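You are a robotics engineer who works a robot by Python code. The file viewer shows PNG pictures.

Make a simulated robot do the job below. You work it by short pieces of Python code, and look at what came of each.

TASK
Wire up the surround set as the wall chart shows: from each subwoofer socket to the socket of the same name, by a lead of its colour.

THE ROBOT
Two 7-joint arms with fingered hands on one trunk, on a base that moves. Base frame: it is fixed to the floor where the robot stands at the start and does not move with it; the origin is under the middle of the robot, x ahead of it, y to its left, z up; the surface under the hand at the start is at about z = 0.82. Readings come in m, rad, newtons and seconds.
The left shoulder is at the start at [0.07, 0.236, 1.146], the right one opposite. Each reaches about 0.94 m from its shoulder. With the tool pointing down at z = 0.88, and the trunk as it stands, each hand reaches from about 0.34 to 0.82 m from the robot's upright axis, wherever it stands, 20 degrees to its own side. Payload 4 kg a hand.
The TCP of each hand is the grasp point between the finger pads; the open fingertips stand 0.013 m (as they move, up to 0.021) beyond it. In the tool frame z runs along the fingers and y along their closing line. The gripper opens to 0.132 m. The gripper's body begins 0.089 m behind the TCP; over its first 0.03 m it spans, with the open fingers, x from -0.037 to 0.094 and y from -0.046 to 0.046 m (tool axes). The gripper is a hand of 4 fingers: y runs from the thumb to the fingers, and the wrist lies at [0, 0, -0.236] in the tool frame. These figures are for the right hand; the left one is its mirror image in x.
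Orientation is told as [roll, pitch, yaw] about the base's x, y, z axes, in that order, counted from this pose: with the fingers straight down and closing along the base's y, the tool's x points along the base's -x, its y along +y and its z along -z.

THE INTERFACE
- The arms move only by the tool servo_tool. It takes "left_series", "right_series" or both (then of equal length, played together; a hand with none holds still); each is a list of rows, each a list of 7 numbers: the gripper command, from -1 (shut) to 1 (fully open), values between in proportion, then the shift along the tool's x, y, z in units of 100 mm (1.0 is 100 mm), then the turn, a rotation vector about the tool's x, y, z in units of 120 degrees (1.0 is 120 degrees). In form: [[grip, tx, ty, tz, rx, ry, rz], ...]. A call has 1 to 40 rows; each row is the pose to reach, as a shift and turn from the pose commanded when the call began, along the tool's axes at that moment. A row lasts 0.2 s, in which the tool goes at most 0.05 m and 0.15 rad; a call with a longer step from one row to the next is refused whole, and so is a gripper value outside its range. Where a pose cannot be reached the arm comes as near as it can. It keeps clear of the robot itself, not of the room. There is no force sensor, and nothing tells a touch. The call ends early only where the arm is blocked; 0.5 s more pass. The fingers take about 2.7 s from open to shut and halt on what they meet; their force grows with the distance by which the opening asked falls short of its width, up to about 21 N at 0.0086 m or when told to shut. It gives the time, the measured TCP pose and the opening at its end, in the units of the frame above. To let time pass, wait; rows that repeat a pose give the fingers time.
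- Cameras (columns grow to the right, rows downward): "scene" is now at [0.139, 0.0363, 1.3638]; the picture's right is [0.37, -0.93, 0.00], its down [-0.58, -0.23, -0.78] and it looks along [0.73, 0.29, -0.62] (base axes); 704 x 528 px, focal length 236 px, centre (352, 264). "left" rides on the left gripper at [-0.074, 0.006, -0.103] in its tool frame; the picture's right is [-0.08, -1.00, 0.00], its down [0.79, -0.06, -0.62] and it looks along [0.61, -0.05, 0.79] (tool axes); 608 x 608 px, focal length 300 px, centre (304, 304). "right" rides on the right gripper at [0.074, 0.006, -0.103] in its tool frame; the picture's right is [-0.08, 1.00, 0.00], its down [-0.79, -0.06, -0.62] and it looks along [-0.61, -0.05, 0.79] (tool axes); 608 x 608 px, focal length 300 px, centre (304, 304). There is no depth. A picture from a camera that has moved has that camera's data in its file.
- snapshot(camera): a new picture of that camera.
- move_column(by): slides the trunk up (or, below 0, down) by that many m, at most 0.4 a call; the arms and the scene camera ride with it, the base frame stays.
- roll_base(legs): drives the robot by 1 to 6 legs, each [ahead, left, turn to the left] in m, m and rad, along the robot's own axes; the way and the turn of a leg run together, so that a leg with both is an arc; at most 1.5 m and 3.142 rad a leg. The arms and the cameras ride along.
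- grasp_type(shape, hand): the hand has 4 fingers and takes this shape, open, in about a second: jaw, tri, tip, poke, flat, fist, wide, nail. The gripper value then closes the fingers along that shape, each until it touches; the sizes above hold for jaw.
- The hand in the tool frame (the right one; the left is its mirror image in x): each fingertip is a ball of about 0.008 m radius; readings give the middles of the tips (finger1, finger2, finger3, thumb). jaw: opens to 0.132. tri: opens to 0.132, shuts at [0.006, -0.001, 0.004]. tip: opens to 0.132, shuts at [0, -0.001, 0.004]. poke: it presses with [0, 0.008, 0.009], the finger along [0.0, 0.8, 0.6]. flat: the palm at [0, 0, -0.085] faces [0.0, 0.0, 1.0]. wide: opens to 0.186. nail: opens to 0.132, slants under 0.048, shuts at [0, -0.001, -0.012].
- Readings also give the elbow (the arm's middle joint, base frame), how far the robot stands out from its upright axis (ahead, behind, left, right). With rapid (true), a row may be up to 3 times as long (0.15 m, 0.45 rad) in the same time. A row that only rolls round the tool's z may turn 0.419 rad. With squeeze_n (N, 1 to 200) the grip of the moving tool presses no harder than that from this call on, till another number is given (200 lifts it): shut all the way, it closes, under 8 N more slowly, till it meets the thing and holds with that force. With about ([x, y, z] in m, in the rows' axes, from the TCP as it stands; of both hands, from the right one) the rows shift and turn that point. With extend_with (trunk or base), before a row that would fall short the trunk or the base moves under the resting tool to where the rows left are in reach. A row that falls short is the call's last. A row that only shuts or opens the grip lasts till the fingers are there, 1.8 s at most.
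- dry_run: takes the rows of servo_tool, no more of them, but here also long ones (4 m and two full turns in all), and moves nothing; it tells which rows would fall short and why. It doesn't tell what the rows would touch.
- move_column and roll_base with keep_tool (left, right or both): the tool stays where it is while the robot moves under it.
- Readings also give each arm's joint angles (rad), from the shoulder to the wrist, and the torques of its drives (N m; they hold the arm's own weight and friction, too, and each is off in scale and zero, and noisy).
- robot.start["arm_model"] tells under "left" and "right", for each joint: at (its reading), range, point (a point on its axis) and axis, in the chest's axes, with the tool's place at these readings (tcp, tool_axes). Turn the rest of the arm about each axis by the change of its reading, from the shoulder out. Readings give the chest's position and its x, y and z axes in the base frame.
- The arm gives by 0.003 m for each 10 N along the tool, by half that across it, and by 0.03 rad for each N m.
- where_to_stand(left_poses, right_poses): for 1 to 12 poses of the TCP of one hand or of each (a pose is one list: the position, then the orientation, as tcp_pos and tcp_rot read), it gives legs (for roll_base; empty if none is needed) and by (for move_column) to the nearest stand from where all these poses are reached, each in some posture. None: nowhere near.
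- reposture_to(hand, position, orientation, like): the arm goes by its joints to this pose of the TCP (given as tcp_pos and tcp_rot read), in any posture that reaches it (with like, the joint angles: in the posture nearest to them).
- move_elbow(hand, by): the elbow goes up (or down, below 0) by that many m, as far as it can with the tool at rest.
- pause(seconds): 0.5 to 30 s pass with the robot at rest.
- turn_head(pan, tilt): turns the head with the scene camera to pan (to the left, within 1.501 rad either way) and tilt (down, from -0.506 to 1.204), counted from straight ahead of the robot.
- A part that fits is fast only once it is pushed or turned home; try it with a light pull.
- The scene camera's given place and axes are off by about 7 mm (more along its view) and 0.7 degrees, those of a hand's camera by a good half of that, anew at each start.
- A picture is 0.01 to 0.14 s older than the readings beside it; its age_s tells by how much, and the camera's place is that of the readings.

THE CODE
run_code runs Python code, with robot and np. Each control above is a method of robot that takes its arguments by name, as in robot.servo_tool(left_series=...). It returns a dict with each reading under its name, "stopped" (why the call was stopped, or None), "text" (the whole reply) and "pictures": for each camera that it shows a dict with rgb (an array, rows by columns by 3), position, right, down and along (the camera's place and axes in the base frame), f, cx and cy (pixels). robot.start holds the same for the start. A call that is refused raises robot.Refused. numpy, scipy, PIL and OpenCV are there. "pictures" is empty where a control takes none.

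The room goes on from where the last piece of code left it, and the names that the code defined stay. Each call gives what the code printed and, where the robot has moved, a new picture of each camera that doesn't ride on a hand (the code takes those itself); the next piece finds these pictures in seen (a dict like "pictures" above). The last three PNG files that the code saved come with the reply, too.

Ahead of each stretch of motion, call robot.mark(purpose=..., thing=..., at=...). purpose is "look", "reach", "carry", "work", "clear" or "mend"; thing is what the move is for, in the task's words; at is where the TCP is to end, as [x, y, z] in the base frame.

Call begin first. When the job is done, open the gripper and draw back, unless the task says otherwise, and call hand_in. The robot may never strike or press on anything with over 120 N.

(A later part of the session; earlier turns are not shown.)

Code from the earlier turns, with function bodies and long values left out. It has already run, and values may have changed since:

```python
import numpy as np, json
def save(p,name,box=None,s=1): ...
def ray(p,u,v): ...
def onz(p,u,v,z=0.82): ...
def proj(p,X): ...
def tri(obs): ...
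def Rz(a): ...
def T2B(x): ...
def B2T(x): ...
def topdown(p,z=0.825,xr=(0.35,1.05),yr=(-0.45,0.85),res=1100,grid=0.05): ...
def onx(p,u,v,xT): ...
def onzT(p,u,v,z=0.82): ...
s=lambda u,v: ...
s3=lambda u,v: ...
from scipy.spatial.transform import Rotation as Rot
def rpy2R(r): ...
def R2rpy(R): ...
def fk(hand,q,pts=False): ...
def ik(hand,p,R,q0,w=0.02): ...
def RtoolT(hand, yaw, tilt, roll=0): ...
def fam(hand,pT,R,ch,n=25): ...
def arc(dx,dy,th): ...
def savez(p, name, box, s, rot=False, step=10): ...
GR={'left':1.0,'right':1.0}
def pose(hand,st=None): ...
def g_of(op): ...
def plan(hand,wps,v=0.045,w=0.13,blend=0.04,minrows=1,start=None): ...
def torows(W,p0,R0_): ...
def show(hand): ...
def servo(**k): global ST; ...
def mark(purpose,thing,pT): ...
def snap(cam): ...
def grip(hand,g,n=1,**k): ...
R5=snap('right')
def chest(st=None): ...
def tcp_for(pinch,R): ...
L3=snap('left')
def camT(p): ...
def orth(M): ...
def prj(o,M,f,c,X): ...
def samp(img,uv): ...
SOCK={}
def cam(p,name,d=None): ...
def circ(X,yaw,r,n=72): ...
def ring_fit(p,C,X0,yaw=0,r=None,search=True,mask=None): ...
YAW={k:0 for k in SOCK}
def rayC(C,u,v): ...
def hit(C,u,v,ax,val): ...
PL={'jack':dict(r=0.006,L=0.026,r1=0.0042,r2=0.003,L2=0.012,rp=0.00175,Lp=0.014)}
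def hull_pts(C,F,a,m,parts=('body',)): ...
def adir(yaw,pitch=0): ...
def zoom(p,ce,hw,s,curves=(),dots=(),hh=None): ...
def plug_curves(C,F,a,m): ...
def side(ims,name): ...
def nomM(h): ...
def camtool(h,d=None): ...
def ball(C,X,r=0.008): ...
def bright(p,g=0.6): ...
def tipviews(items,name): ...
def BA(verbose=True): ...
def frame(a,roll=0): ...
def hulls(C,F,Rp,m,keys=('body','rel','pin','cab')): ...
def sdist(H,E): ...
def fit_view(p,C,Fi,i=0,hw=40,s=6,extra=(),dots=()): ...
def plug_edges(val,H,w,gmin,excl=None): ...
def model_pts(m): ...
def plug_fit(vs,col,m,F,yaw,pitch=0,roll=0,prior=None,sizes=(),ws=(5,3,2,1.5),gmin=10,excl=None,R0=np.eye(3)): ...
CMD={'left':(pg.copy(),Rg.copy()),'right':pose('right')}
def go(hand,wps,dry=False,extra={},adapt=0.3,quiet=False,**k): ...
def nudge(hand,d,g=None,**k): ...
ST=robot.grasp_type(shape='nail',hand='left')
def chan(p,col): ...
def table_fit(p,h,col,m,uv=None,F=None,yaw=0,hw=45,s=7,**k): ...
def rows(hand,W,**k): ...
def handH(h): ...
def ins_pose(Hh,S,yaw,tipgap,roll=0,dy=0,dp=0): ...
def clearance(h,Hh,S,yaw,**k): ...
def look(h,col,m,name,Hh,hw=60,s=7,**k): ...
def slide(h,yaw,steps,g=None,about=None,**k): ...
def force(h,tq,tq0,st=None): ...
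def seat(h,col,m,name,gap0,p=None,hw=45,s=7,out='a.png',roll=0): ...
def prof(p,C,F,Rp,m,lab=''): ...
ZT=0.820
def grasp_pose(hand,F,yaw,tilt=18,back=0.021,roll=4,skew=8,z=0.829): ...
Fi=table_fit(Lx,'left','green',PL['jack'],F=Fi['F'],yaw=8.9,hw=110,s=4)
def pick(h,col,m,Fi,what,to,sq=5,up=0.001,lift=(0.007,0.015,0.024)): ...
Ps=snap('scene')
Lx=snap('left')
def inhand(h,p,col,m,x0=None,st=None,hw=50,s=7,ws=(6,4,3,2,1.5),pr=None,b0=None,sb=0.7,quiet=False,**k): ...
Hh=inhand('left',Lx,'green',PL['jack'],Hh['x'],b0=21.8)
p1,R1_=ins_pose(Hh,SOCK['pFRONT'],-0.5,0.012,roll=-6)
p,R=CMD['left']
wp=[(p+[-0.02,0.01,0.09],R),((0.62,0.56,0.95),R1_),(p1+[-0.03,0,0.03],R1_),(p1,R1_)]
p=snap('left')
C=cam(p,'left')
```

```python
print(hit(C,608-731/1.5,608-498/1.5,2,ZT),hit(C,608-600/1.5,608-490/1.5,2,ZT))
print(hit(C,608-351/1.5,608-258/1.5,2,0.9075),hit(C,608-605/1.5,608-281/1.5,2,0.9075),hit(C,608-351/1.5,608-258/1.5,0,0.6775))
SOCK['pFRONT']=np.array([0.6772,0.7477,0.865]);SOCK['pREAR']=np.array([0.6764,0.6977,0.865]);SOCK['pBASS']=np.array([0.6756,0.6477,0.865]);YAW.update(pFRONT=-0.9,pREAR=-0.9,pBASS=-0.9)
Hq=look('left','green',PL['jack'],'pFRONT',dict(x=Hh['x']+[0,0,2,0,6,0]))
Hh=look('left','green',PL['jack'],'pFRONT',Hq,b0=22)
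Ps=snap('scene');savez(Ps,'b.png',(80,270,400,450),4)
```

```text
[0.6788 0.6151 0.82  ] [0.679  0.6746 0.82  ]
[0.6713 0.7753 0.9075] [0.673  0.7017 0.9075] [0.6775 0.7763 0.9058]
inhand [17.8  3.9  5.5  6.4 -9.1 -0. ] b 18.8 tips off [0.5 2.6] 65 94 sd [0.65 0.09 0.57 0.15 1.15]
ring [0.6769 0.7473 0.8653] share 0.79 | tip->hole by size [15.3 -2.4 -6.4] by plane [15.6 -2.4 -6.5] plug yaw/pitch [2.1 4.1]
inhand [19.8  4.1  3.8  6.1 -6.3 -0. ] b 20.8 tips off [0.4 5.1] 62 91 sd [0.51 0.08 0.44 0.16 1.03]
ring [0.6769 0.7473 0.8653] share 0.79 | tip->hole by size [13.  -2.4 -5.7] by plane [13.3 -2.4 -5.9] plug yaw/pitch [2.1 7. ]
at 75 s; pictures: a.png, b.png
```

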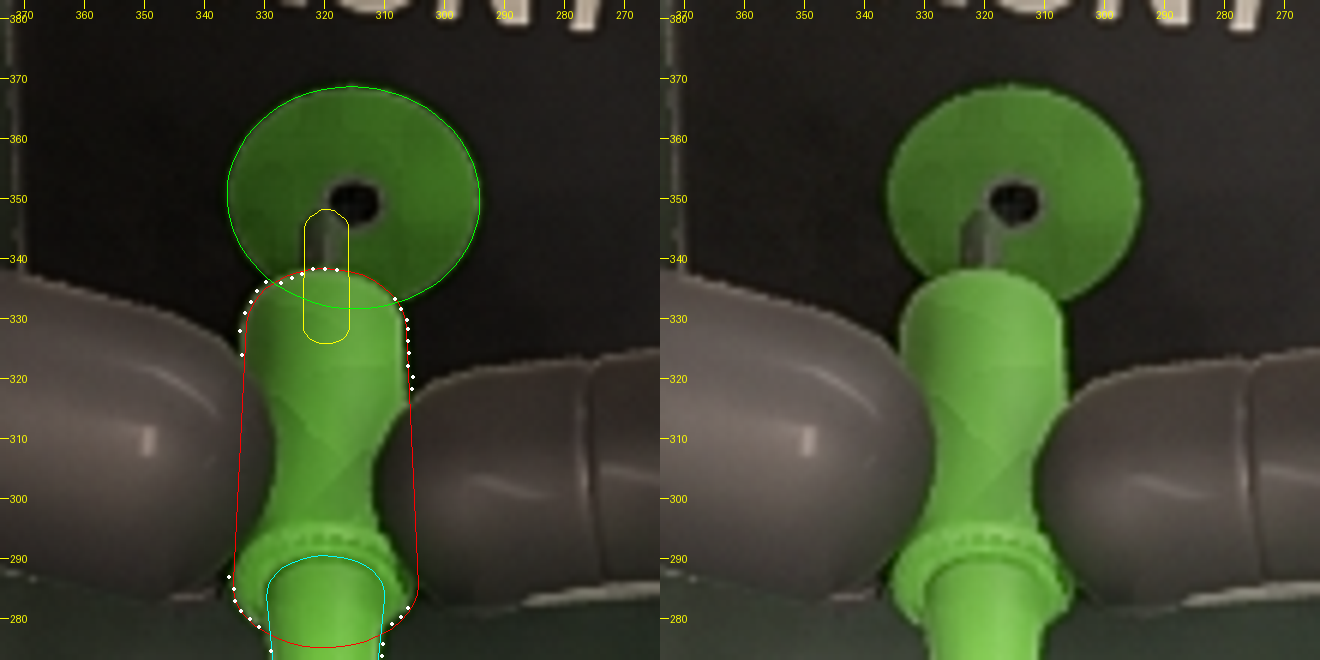

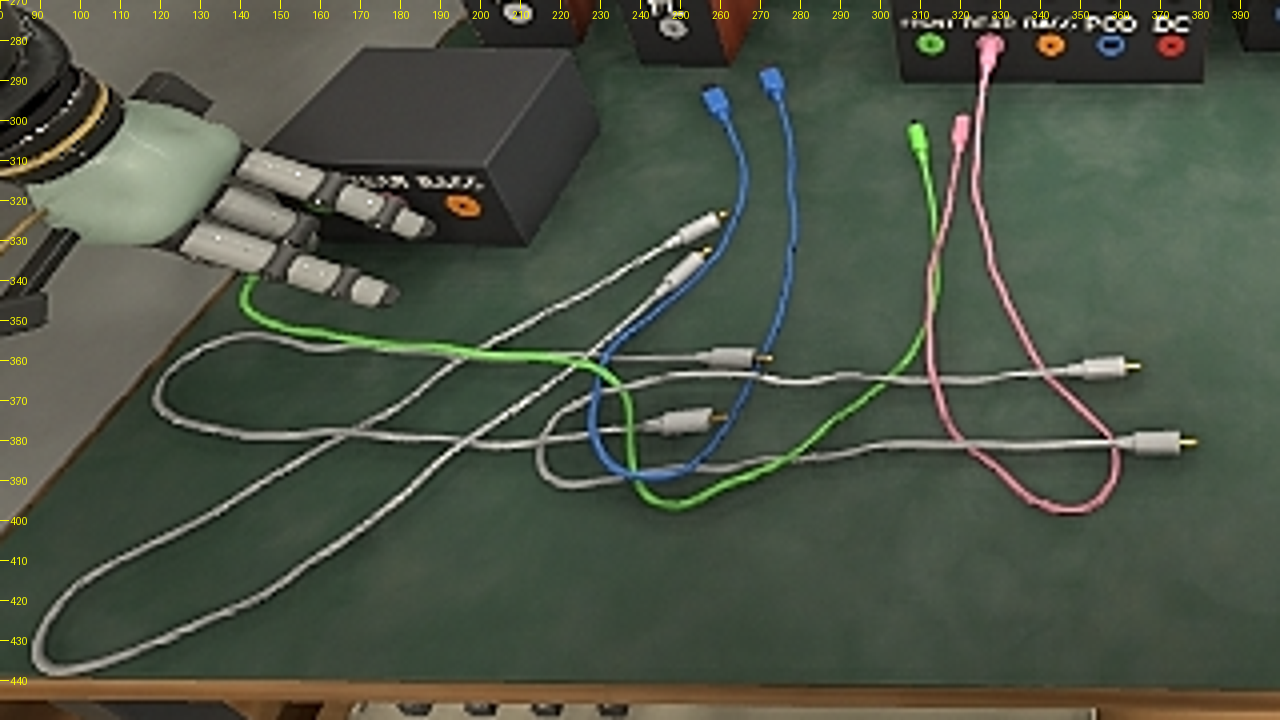

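```python
CH={'green':(0,1,0),'pink':(1,0,0),'orange':(1,0,0),'red':(1,0,0),'blue':(0,0,1),'grey':(.33,.33,.33)}
def chan(p,col):
    I=np.asarray(p['rgb']).astype(float);I=255*(I/255)**0.8;return I@np.array(CH[col] if isinstance(col,str) else col,float)
p=Hh['pic']
for col in [(0,1,0),(0.3,0.6,0.1),(0,1,-0.4),(1,0,0)]:
    for b0 in (None,20.5):
        Hq=inhand('left',p,col,PL['jack'],Hh['x'],b0=b0,ws=(3,2,1.5,1.5),gmin=7)
        if b0 is None and col==(0.3,0.6,0.1): Hk=Hq
Ct=camtool('left');H=handH('left');Ch=(H.T@Ct[0],Ct[1]@H,Ct[2],Ct[3])
side([fit_view(p,Ch,Hk,0,45,8),zoom(bright(p,.7),prj(*Ch,Hk['F']-Hk['R'][:,0]*0.014)[0],45,8)],'a.png')
```

```text
inhand [18.6  4.3  4.7  6.7 -8.9 -0. ] b 19.8 tips off [0.3 3.3] 91 98 sd [0.52 0.08 0.45 0.11 0.97]
inhand [19.   4.4  4.4  6.7 -8.4 -0. ] b 20.2 tips off [0.3 3.8] 95 100 sd [0.43 0.07 0.37 0.11 0.85]
inhand [18.7  4.4  4.7  6.7 -8.8 -0. ] b 19.8 tips off [0.3 3.4] 91 98 sd [0.53 0.08 0.45 0.11 0.99]
inhand [19.   4.4  4.4  6.7 -8.4 -0. ] b 20.2 tips off [0.3 3.8] 96 100 sd [0.43 0.07 0.37 0.11 0.85]
inhand [18.4  4.3  4.8  6.8 -9.2 -0. ] b 19.6 tips off [0.3 3.2] 91 98 sd [0.57 0.08 0.49 0.11 1.01]
inhand [19.   4.4  4.4  6.7 -8.5 -0. ] b 20.2 tips off [0.3 3.8] 97 100 sd [0.44 0.07 0.38 0.11 0.85]
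inhand [18.7  4.4  4.7  6.7 -8.9 -0. ] b 19.9 tips off [0.3 3.4] 94 100 sd [0.56 0.08 0.48 0.11 1.03]
inhand [19.   4.4  4.4  6.7 -8.3 -0. ] b 20.2 tips off [0.2 3.8] 96 101 sd [0.43 0.07 0.37 0.11 0.85]
at 75 s; pictures: a.png
```

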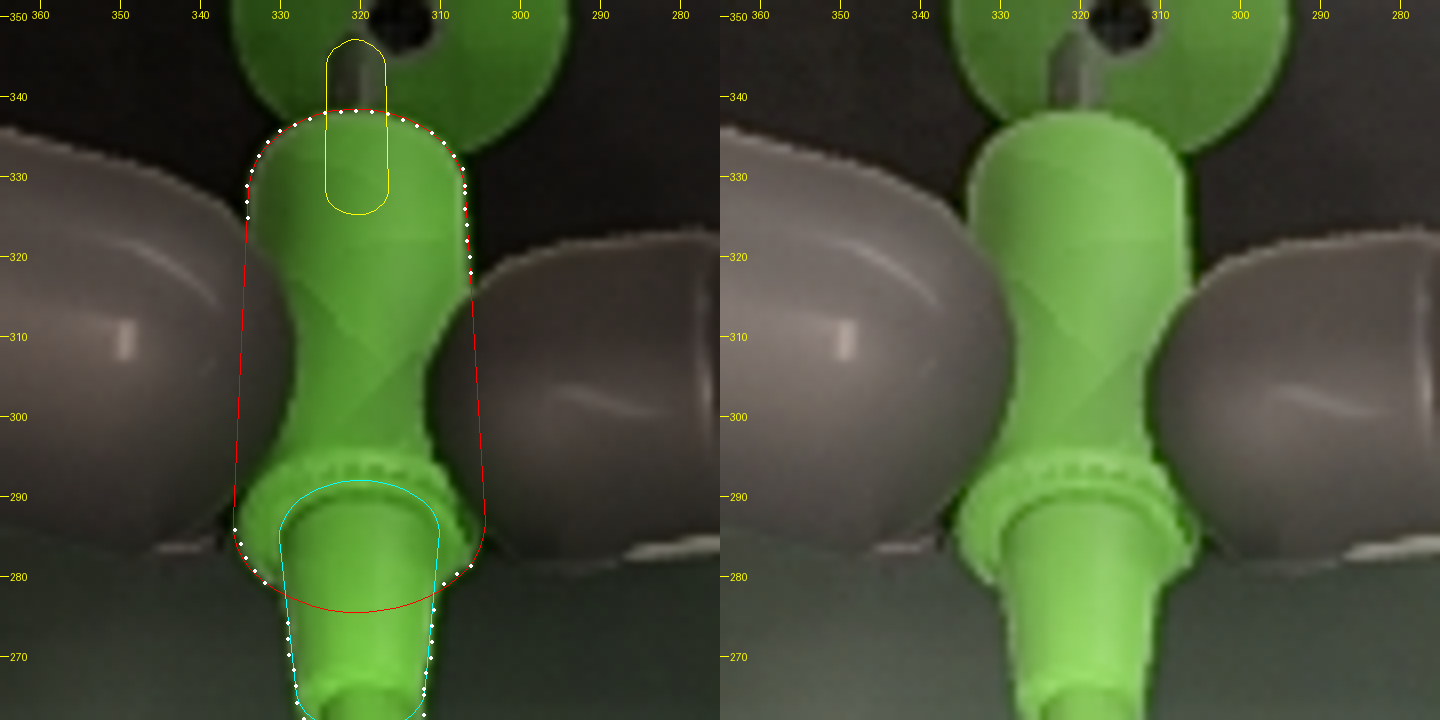

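```python
def align(h,Hh,name,tipgap,off=(0,0),use='mix',dp=0,dy=0):
    """commanded pose that puts the pin tip on the socket's axis, tipgap before the face, plug parallel"""
    a=adir(YAW[name]);X={'size':Hh['X'],'plane':Hh['Xp'],'mix':(Hh['X']+Hh['Xp'])/2}[use];at=adir(YAW[name]+dy,dp)
    if 'w' in Hh['m']: Q=frame(at)@Hh['Rp'].T
    else: b=Hh['Rp'][:,0];ax=np.cross(b,at);Q=Rot.from_rotvec(ax/np.linalg.norm(ax)*np.arcsin(np.linalg.norm(ax))).as_matrix()
    tip=X-a*tipgap+frame(a)@np.r_[0,off]/1000
    pn=tip+Q@(Hh['pw']-Hh['tip'])
    return CMD[h][0]+pn-Hh['pw'],Q@CMD[h][1]
Hh=look('left','green',PL['jack'],'pFRONT',Hk,b0=20.5,pr=lambda x:[(x[4]+7.5)*0.4])
p1,R1_=align('left',Hh,'pFRONT',0.003)
mark('work','green plug into player FRONT',p1+[0.016,0,0])
go('left',[(p1-[0.004,0,0],R1_),(p1,R1_)],v=0.006,w=0.04,blend=0.002,adapt=0)
Hh=look('left','green',PL['jack'],'pFRONT',Hh,b0=20.5)
```

```text
inhand [19.1  4.4  4.3  6.6 -7.9 -0. ] b 20.3 tips off [0.2 4.1] 95 102 sd [0.34 0.06 0.31 0.1  0.65]
ring [0.6769 0.7473 0.8653] share 0.81 | tip->hole by size [13.7 -2.8 -5.7] by plane [14.  -2.8 -5.9] plug yaw/pitch [2.5 5.4]
left t 76.6 p [0.6411 0.7426 0.8581] open 0.0046 q [ 2.06  1.17 -2.22  1.4  -1.25  0.3   0.11] elb [0.31 0.77 1.21] stopped None
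  err [-0.4 -1.2  0.9] [ 0.03 -0.07  0.2 ] tq [16.37 -7.34  8.89 -2.09  0.24 -0.02  0.05]
inhand [18.9  4.3  4.4  6.5 -8.6 -0.1] b 20.1 tips off [0.3 3.7] 95 99 sd [0.45 0.07 0.38 0.11 0.86]
ring [0.6759 0.7488 0.8632] share 0.79 | tip->hole by size [ 3.7  1.1 -0.4] by plane [ 5.   1.1 -1.4] plug yaw/pitch [ 0.1 -0.5]
at 77 s; pictures: scene, a.png
```

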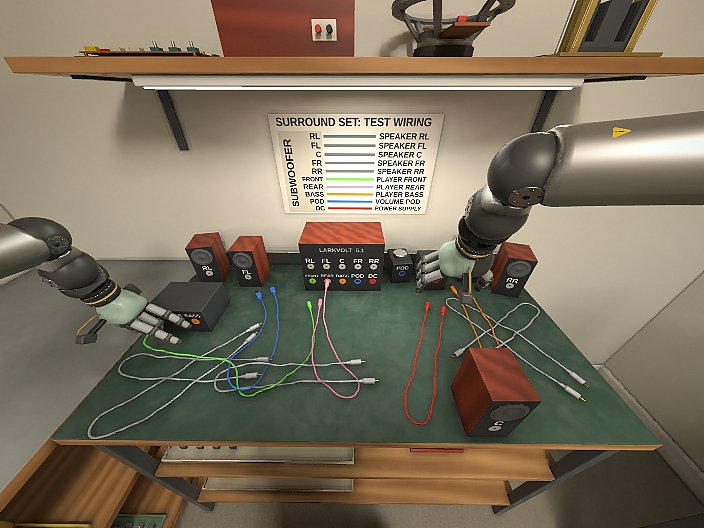

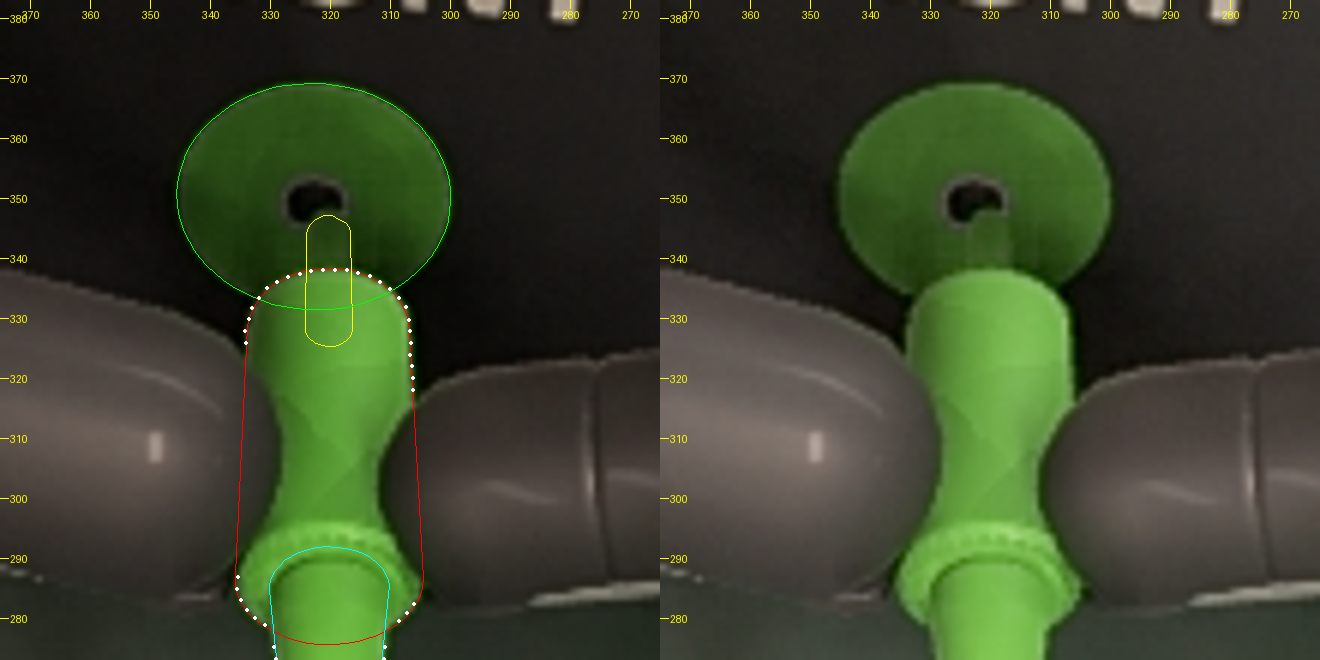

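```python
tq0=np.array(ST['left_joint torques'])
slide('left',-0.9,[(1,1.1,-0.4),(3,1.1,-0.4),(5,1.1,-0.4),(7,1.1,-0.4),(9,1.1,-0.4),(11,1.1,-0.4)])
print(force('left',ST['left_joint torques'],tq0))
Hh=look('left','green',PL['jack'],'pFRONT',Hh)
```

```text
t 78.9 err [-0.7 -0.7 -0.7] [ 0.03 -0.07  0.31] open 0.0047 [ 0.0004  0.0099 -0.0111 -0.0005 -0.0145 -0.0123] tq [17.8  -7.81  9.62 -2.56  1.38 -0.12  0.02]
[ 3.8 -0.3 -0.4]
inhand [15.6  3.8  5.1  5.  -3.7 -0.1] b 16.2 tips off [-0.2  5.6] 106 114 sd [0.31 0.07 0.27 0.13 0.78]
ring [0.6758 0.7476 0.8636] share 0.74 | tip->hole by size [-3.   0.  -0.2] by plane [-1.5 -0.  -1.3] plug yaw/pitch [-0.8  4.5]
at 79 s; pictures: scene, a.png
```

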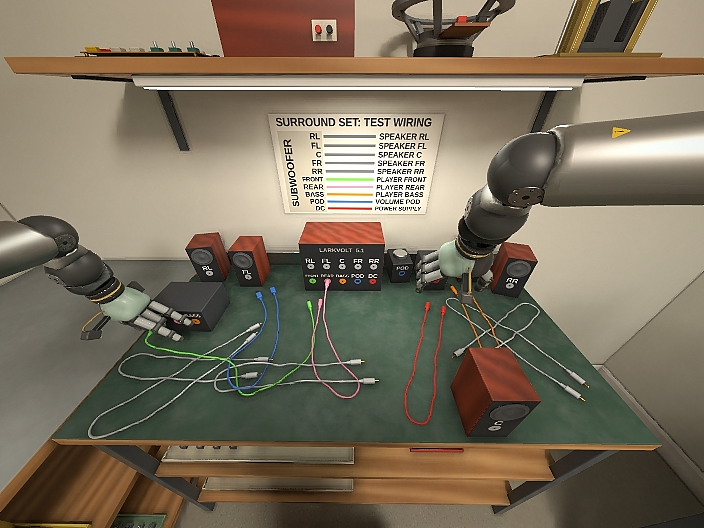

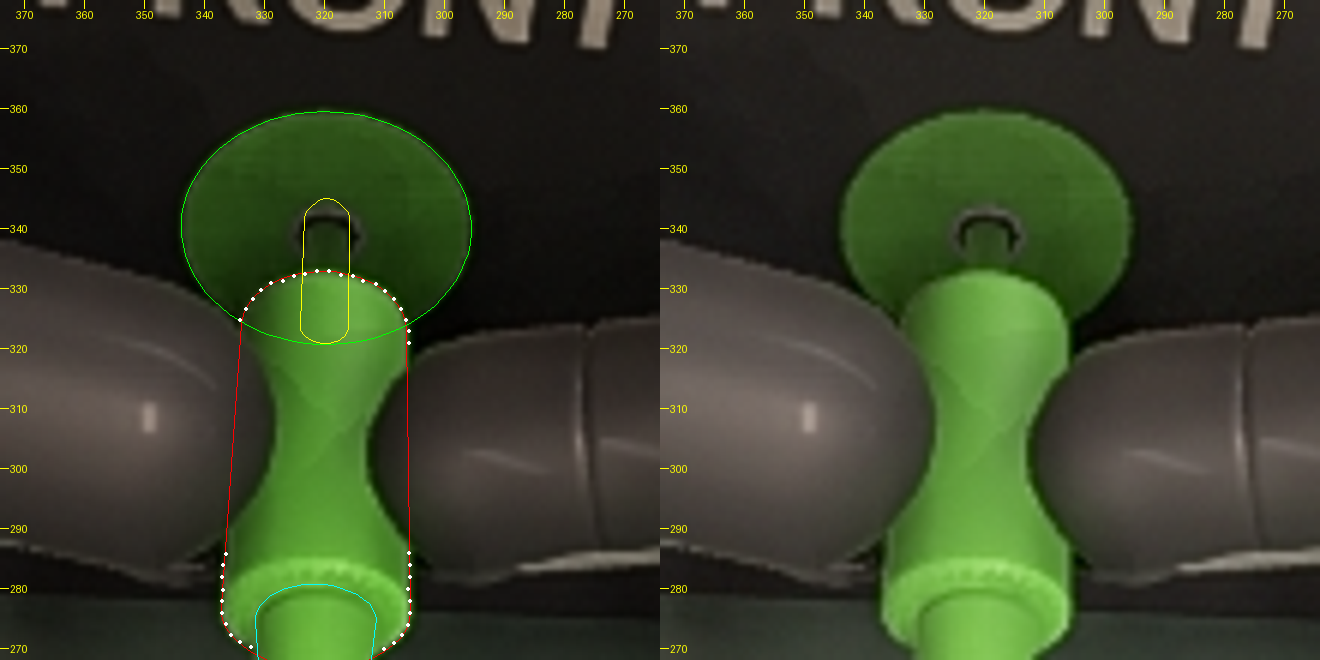

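```python
def behind(h,col,m,name,Hh,back=0.0335,op=0.016,up=0.0005):
    """open, move the tips behind the plug's body at the height of its tail; measure again"""
    a=adir(YAW[name]);H=handH(h);p,R=CMD[h]
    mid=Hh['pw']+Hh['Rw']@np.array([0,-0.001,-0.0117]);ax=Hh['Rp'][:,0]
    d=Hh['Fw']-ax*back+[0,0,up]-mid;g=g_of(op)
    rows(h,[(p-a*0.0005,R,g),(p+d*0.3,R,g),(p+d*0.7,R,g),(p+d,R,g)])
    x0=Hh['x'].copy();x0[:3]-=H.T@Hh['Rw'].T@d*1000
    Hn=look(h,col,m,name,dict(x=x0),ws=(8,6,4,3,2,1.5))
    T=Hn['pw']+np.array(ST[h+'_fingertips'])[[1,3]]@Hn['Rw'].T;Hn['mid']=T.mean(0);ax=Hn['Rp'][:,0]
    Hn['tail']=Hn['Fw']+ax*((Hn['mid']-Hn['Fw'])@ax)
    print('tips rel. socket',(frame(a).T@(Hn['mid']-Hn['X'])*1000).round(1),'tail rel. socket',(frame(a).T@(Hn['tail']-Hn['X'])*1000).round(1),'gap %.1f'%((Hn['X']-Hn['Fw'])@a*1000))
    return Hn
Hb=behind('left','green',PL['jack'],'pFRONT',Hh)
```

```text
t 81.1 err [-0.2  0.3 -0. ] [ 0.01 -0.19  0.2 ] open 0.0162 [-0.0001  0.0163 -0.0116 -0.0006 -0.019  -0.012 ] tq [15.15 -8.52  8.87 -1.85  0.33  0.19 -0.02]
inhand [31.4  2.1  9.6 11.1 -4.5 -0.1] b 31.3 tips off [ 5.4 -0.3] 146 151 sd [0.3  0.05 0.23 0.12 0.53]
ring [0.6762 0.7463 0.8651] share 0.76 | tip->hole by size [-1.4 -0.  -0.8] by plane [-0.5 -0.1 -1.4] plug yaw/pitch [5.1 3. ]
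tips rel. socket [-43.2   1.4  -2.4] tail rel. socket [-42.7  -4.   -1.5] gap 11.5
at 81 s; pictures: scene, a.png
```

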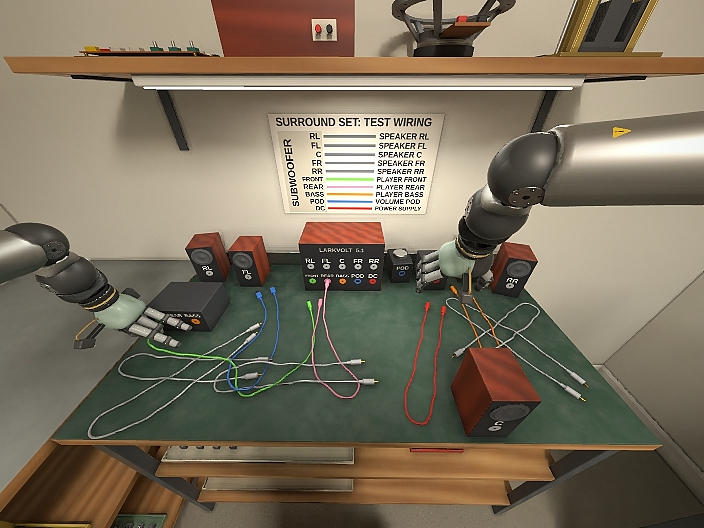

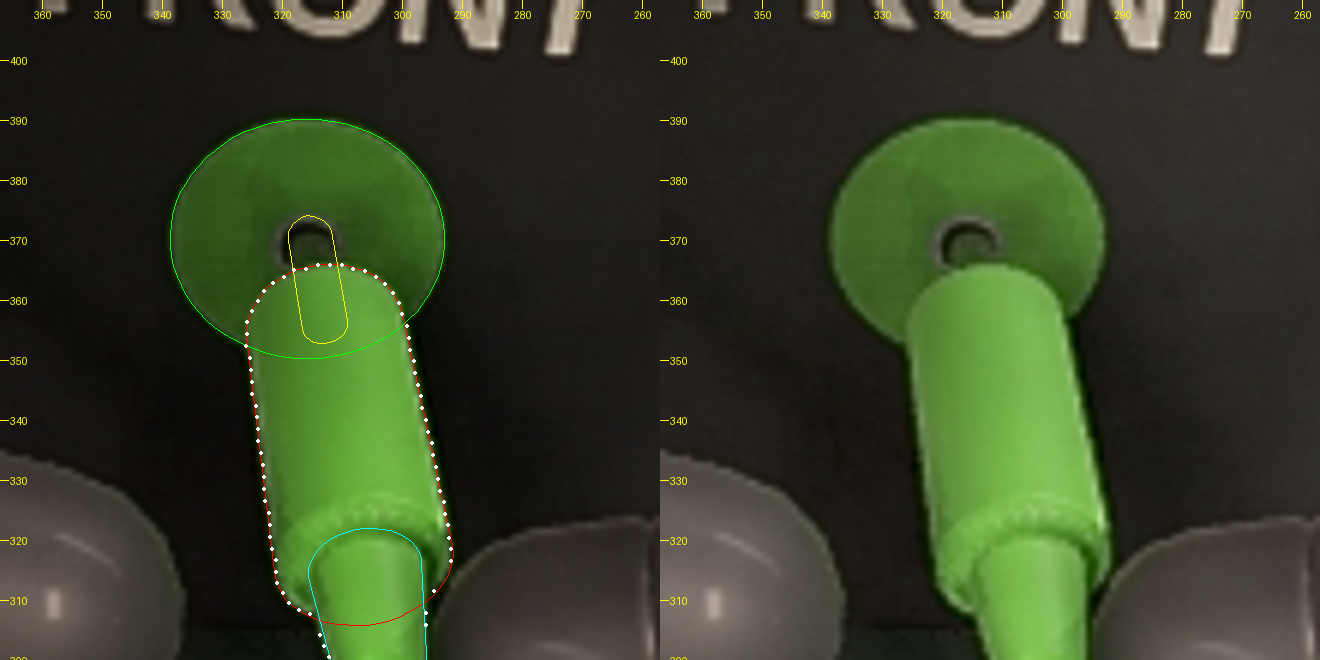

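```python
tq0=np.array(ST['left_joint torques'])
slide('left',-0.9,[(-1.5,-1.4,0.9)],g=GR['left'])
slide('left',-0.9,[(0,0,0),(1,0,0.8),(3,0,1.5),(5,0,1.7),(7,0,1.9)],g=-1,squeeze_n=200)
print(force('left',ST['left_joint torques'],tq0))
Fi=seat('left','green',PL['jack'],'pFRONT',0.007)
prof(Fi['pic'],cam(Fi['pic'],'left'),Fi['F'],Fi['R'],PL['jack'],'now')
```

```text
t 81.8 err [-0.7 -0.6  0.2] [ 0.03 -0.07  0.2 ] open 0.0162 [-0.0001  0.0163 -0.0116 -0.0006 -0.019  -0.012 ] tq [16.06 -7.37  9.02 -1.64  0.24  0.1   0.05]
t 84.2 err [-3.  -0.2 -0.6] [-0.07  0.05  0.3 ] open 0.001 [ 0.0001  0.0083 -0.0102 -0.0001 -0.0107 -0.0131] tq [17.38 -9.43 11.16 -2.71  2.64 -0.38  0.04]
[ 8.   0.6 -0.6]
gap 7.9 mm yaw/pitch [ 1.  -0.3] 86 86 ring moved [-1.  -0.7 -1.1] share 0.74 tips [-41.3  -0.2   0.7]
now rim at -4.3 -10.0:97 -9.5:96 -9.0:96 -8.5:96 -8.0:96 -7.5:95 -7.0:95 -6.5:95 -6.0:95 -5.5:95 -5.0:95 -4.5:94 -4.0:94 -3.5:94 -3.0:95 -2.5:99 -2.0:104 -1.5:90 -1.0:73 -0.5:73 0.0:77 0.5:75 1.0:72 1.5:66 2.0:59 2.5:54 3.0:49 3.5:49 4.0:51 4.5:58 5.0:66 5.5:70 6.0:72
at 84 s; pictures: scene, a.png
```

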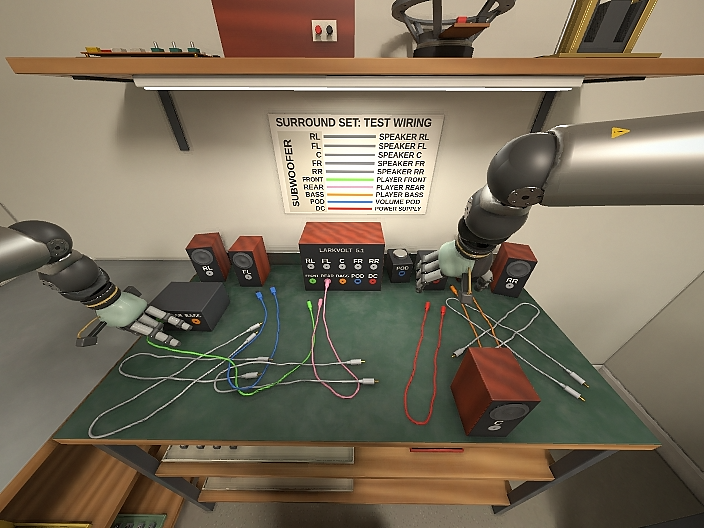

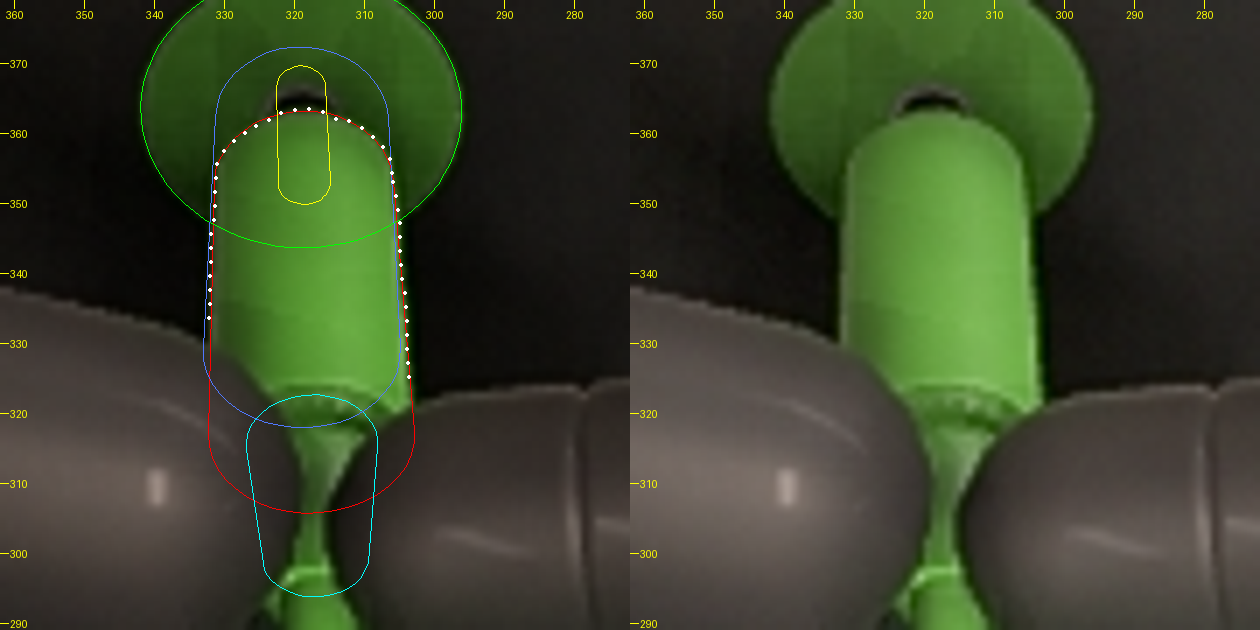

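```python
slide('left',-0.9,[(0.5,0.3,1.2),(1.5,0.6,2.5),(3,0.6,2.8),(4.5,0.6,2.8)])
print(force('left',ST['left_joint torques'],tq0))
Fi=seat('left','green',PL['jack'],'pFRONT',0.004)
prof(Fi['pic'],cam(Fi['pic'],'left'),Fi['F'],Fi['R'],PL['jack'],'now')
```

```text
t 85.5 err [-1.5 -0.7 -0.3] [-0.07  0.05  0.3 ] open 0.001 [ 0.0001  0.0083 -0.0102 -0.0001 -0.0107 -0.0131] tq [17.27 -9.98 10.94 -2.19  1.95  0.27 -0.03]
[ 5.  -1.3  1.2]
gap 5.5 mm yaw/pitch [ 2.5 -0.3] 72 78 ring moved [ 4.6 -0.3 -0.9] share 0.71 tips [-39.4  -1.    3.1]
now rim at -4.2 -10.0:98 -9.5:98 -9.0:98 -8.5:98 -8.0:98 -7.5:98 -7.0:98 -6.5:98 -6.0:98 -5.5:101 -5.0:107 -4.5:99 -4.0:83 -3.5:80 -3.0:85 -2.5:85 -2.0:81 -1.5:75 -1.0:67 -0.5:61 0.0:56 0.5:52 1.0:50 1.5:54 2.0:62 2.5:66 3.0:69 3.5:69 4.0:68 4.5:66 5.0:65 5.5:62 6.0:60
at 86 s; pictures: scene, a.png
```

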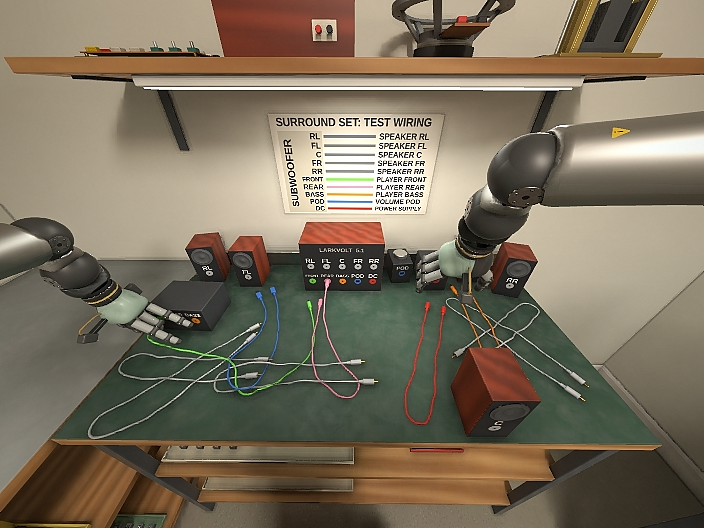

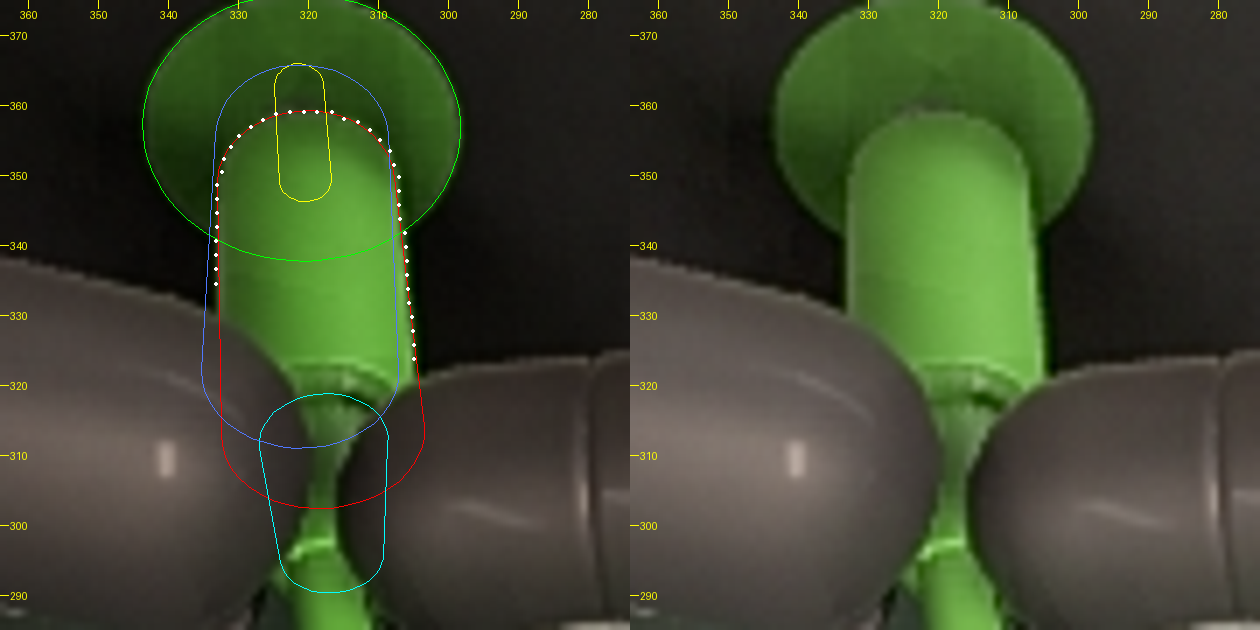

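```python
C=cam(L3,'left');print('upstand',hit(C,373,330.5,2,ZT),hit(C,298,321,2,ZT));xu=hit(C,298,321,2,ZT)[0];print(hit(C,298,364,0,xu))
C=cam(R5,'right');print('tops',[hit(C,608-u/1.6,608-v/1.6,2,0.968) for u,v in [(557,368),(631,363),(688,386),(604,395)]])
def Rdir(z,yhint):
    z=np.array(z,float);z/=np.linalg.norm(z);y=np.array(yhint,float);y-=z*(y@z);y/=np.linalg.norm(y);return np.c_[np.cross(y,z),y,z]
def zdir(az,tilt): return np.array([np.sin(np.radians(tilt))*np.cos(np.radians(az)),np.sin(np.radians(tilt))*np.sin(np.radians(az)),-np.cos(np.radians(tilt))])
def iktest(h,p,R,ch,q0=None,head=0):
    Q=Rz(np.radians(head));q,ep,er=ik(h,Q.T@(np.array(p)-ch),Q.T@R,np.array(q0 if q0 is not None else [1.9,0.1,-2.1,1.2,-0.9,0.2,1.0]),0.003)
    P=fk(h,q,True)[2]@Q.T+ch;print(h,np.round(p,3),q.round(2),'err %.3f %.3f'%(ep,er),'elb',P[3].round(2),'w5',P[4].round(2));return q
for by in (0.38,0.42):
    ch=np.array([0.096,by,1.146]);print(by)
    for az,tl in [(75,35),(75,50),(60,45)]:
        iktest('right',(0.755,0.665,0.915),Rdir(zdir(az,tl),(0,1,0.0)),ch)
    iktest('right',(0.915,0.565,0.978),Rdir(zdir(40,55),zdir(40,145)),ch)
    iktest('left',(0.815,0.353,0.856),RtoolT('left',-5,10,-6),ch);iktest('left',(0.815,0.303,0.916),RtoolT('left',-5,10,-6),ch);iktest('left',(0.86,0.72,0.856),RtoolT('left',-5,10,-6),ch)
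    iktest('left',(0.78,0.32,0.82),RtoolT('left',4,18,-4),ch)
```

```text
upstand [0.9981 0.5602 0.82  ] [1.0082 0.4467 0.82  ]
[1.0082 0.4494 0.8768]
tops [array([ 1.0153, -0.163 ,  0.968 ]), array([ 1.008 , -0.2422,  0.968 ]), array([ 0.9101, -0.2423,  0.968 ]), array([ 0.9097, -0.1631,  0.968 ])]
0.38
right [0.755 0.665 0.915] [ 1.79 -0.38 -2.19  0.68 -0.47  0.64  1.54] err 0.000 0.009 elb [0.47 0.3  1.2 ] w5 [0.66 0.5  1.15]
right [0.755 0.665 0.915] [ 1.61 -0.13 -1.79  0.93 -0.53  0.29  1.14] err 0.000 0.000 elb [0.5  0.22 1.15] w5 [0.67 0.44 1.12]
right [0.755 0.665 0.915] [ 1.7  -0.18 -1.86  1.02 -0.6   0.08  1.19] err 0.000 0.000 elb [0.5  0.23 1.18] w5 [0.64 0.47 1.14]
right [0.915 0.565 0.978] [ 1.61 -0.12 -1.64  0.69 -0.61 -0.05  1.7 ] err 0.000 0.000 elb [0.5  0.22 1.16] w5 [0.72 0.4  1.16]
left [0.815 0.353 0.856] [ 1.79 -0.2  -2.32  0.69 -0.94  0.66  1.03] err 0.000 0.000 elb [0.5  0.52 1.2 ] w5 [0.72 0.37 1.14]
left [0.815 0.303 0.916] [ 1.88 -0.36 -2.55  0.58 -0.79  0.94  1.24] err 0.000 0.000 elb [0.48 0.47 1.22] w5 [0.71 0.32 1.18]
left [0.86  0.72  0.856] [ 1.75  0.29 -2.55  0.55 -0.84  0.9   0.53] err 0.000 0.000 elb [0.5  0.69 1.18] w5 [0.78 0.7  1.14]
left [0.78 0.32 0.82] [ 1.75 -0.13 -2.09  1.   -1.03  0.16  1.3 ] err 0.000 0.000 elb [0.5  0.54 1.19] w5 [0.67 0.33 1.11]
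0.42
right [0.755 0.665 0.915] [ 1.73 -0.24 -1.89  0.77 -0.78  0.47  1.23] err 0.000 0.000 elb [0.49 0.29 1.19] w5 [0.68 0.51 1.17]
right [0.755 0.665 0.915] [ 1.62  0.   -1.78  1.08 -0.53  0.26  1.14] err 0.000 0.000 elb [0.51 0.21 1.16] w5 [0.67 0.44 1.12]
right [0.755 0.665 0.915] [ 1.71 -0.05 -1.86  1.17 -0.59  0.05  1.19] err 0.000 0.000 elb [0.51 0.23 1.19] w5 [0.64 0.47 1.14]
right [0.915 0.565 0.978] [ 1.62  0.02 -1.64  0.86 -0.61 -0.07  1.72] err 0.000 0.000 elb [0.51 0.21 1.16] w5 [0.72 0.4  1.16]
left [0.815 0.353 0.856] [ 1.78 -0.33 -2.49  0.58 -0.81  0.81  1.18] err 0.000 0.000 elb [0.48 0.52 1.19] w5 [0.71 0.37 1.13]
left [0.815 0.303 0.916] [ 1.9  -0.38 -2.55  0.62 -0.66  0.89  1.39] err 0.002 0.063 elb [0.47 0.51 1.22] w5 [0.7  0.34 1.18]
left [0.86  0.72  0.856] [ 1.8   0.27 -2.55  0.68 -0.79  0.84  0.65] err 0.000 0.000 elb [0.5  0.73 1.2 ] w5 [0.77 0.71 1.14]
left [0.78 0.32 0.82] [ 1.72 -0.27 -2.12  0.83 -1.04  0.23  1.29] err 0.000 0.000 elb [0.49 0.54 1.18] w5 [0.67 0.33 1.11]
at 86 s; pictures: none, as the robot has not moved
```

```python
mark('clear','green plug in player FRONT',CMD['left'][0]+[-0.02,0,0.04])
p,R=CMD['left'];g=g_of(0.022)
rows('left',[(p-[0.002,0,0.0005],R,-1),(p-[0.002,0,0.001],R,g),(p-[0.004,0,0.001],R,g),(p+[-0.008,0,0.004],R,g)])
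Fi=seat('left','green',PL['jack'],'pFRONT',0.005,out='b.png')
pic=Fi['pic'];C=cam(pic,'left');print(Fi['X'])
Ps=snap('scene');topdown(Ps,0.826,(0.40,0.95),(0.1,0.85),1800).save('a.png')
```

```text
t 87.7 err [ 2.5 -0.4  1.5] [ 0.01 -0.19  0.2 ] open 0.0223 [-0.0002  0.0187 -0.0113  0.0006 -0.021  -0.0135] tq [15.85 -8.41  9.08 -2.41  0.26  0.17  0.05]
gap 5.6 mm yaw/pitch [1.5 0.1] 109 135 ring moved [ 5.5 -0.5 -1.2] share 0.74 tips [-45.6   0.4   9. ]
[0.6827 0.7471 0.8638]
at 88 s; pictures: scene, b.png, a.png
```

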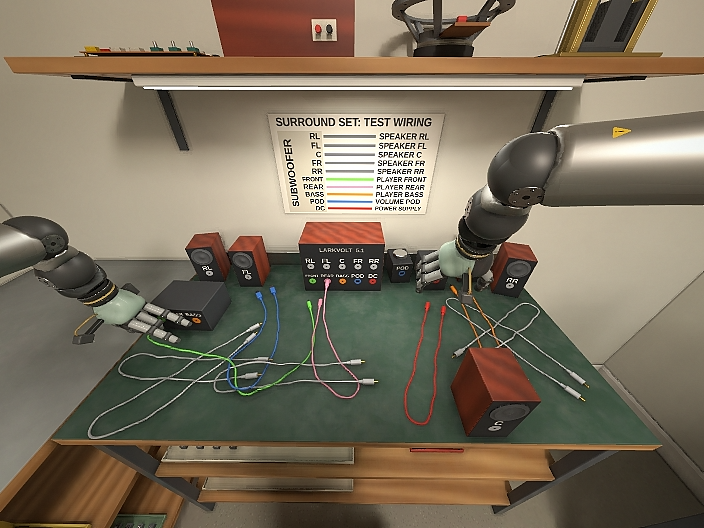

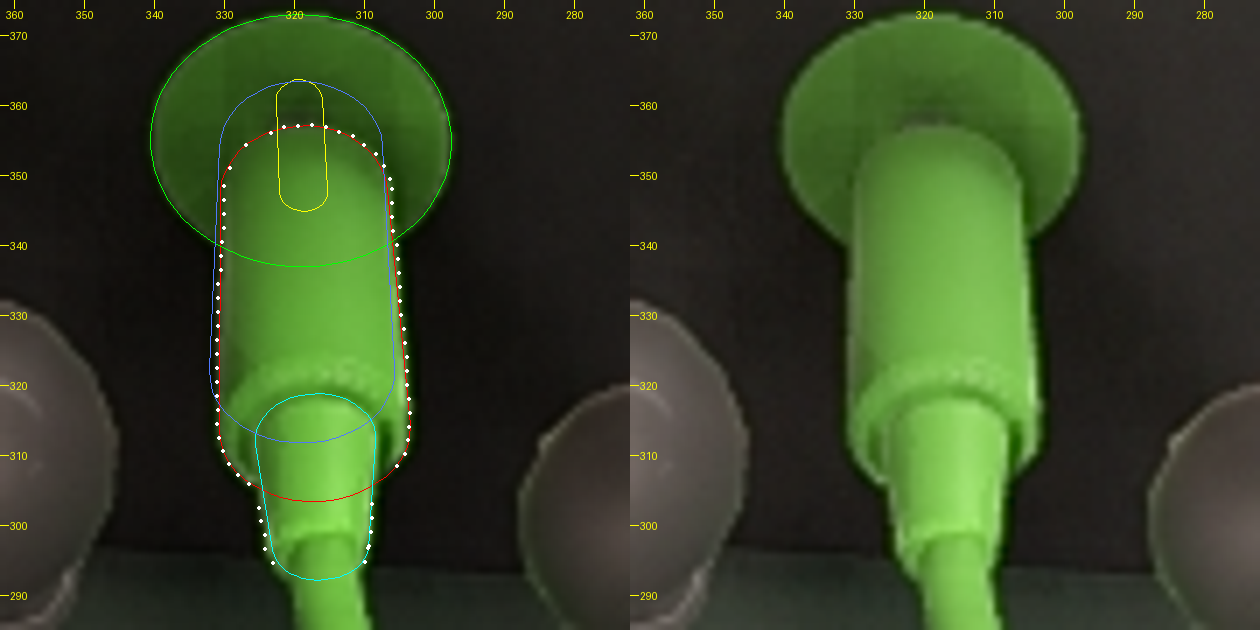

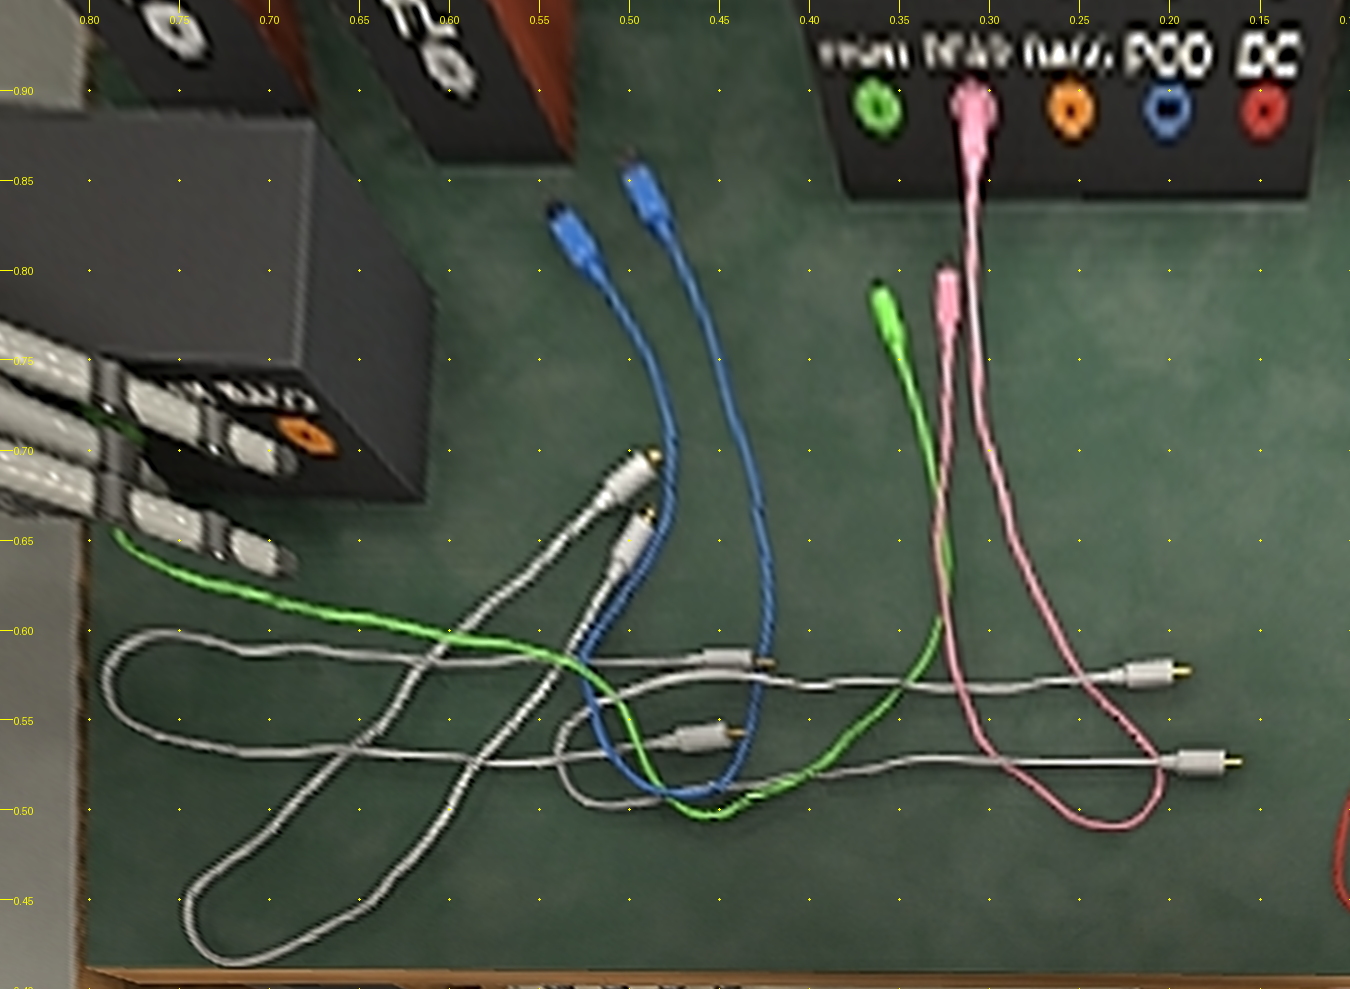

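```python
def hover(h,col,m,F,yaw,what,via=(),hz=0.018,op=0.022,hw=110,s=4,v=0.04,**k):
    pg,Rg=grasp_pose(h,F,yaw,**k);mark('reach',what,pg)
    go(h,[(w[0],Rg if w[1] is None else w[1],g_of(op)) for w in via]+[(pg+[0,0,hz+0.04],Rg,g_of(op)),(pg+[0,0,hz],Rg)],v=v,blend=0.04)
    p=snap(h);Fi=table_fit(p,h,col,m,F=(F[0],F[1],ZT+0.006),yaw=yaw,hw=hw,s=s);Fi['im'].save('a.png');savez(p,'l.png',(0,0,608,608),1.3,True,50);Fi['pic']=p;return Fi
p,R=CMD['left']
Fi=hover('left','green',PL['jack'],(0.7886,0.3624),19.4,'green lead, second plug',via=[(p+[-0.015,0,0.07],R),((0.68,0.50,0.94),None)],skew=12,roll=5)
```

```text
Traceback (most recent call last):
  File "code66", line 7, in <module>
    Fi=hover('left','green',PL['jack'],(0.7886,0.3624),19.4,'green lead, second plug',via=[(p+[-0.015,0,0.07],R),((0.68,0.50,0.94),None)],skew=12,roll=5)
  File "code66", line 3, in hover
    pg,Rg=grasp_pose(h,F,yaw,**k);mark('reach',what,pg)
          ~~~~~~~~~~^^^^^^^^^^^^^
  File "code51", line 4, in grasp_pose
    R=RtoolT(hand,yaw+s*skew,tilt,s*roll);P=np.array(F,float)-adir(yaw)*back;P[2]=z
                                            ~~~~~~~~~~~~~~~~~^~~~~~~~~~~~~~~
ValueError: operands could not be broadcast together with shapes (2,) (3,)
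at 88 s; pictures: none, as the robot has not moved
```

```python
def grasp_pose(hand,F,yaw,tilt=18,back=0.021,roll=4,skew=8,z=0.829):
    s=1 if hand=='right' else -1
    R=RtoolT(hand,yaw+s*skew,tilt,s*roll);P=np.array([F[0],F[1],0.])-adir(yaw)*back;P[2]=z
    return tcp_for(P,R),R
p,R=CMD['left']
Fi=hover('left','green',PL['jack'],(0.7886,0.3624),19.4,'green lead, second plug',via=[(p+[-0.015,0,0.07],R),((0.68,0.50,0.94),None)],skew=12,roll=5)
```

```text
left t 91.8 p [0.7728 0.3545 0.8373] open 0.0223 q [ 1.81  0.4  -2.01  1.44 -1.05  0.    1.2 ] elb [0.49 0.57 1.21] stopped None
  err [0.5 1.6 0.8] [ 0.21 -0.03 -0.06] tq [23.93 -0.29  8.31 -2.47  0.47 -0.18  0.02]
green [789.7 360.7 825.8  18.9  -0.   -0. ] 140 151
at 92 s; pictures: scene, a.png, l.png
```

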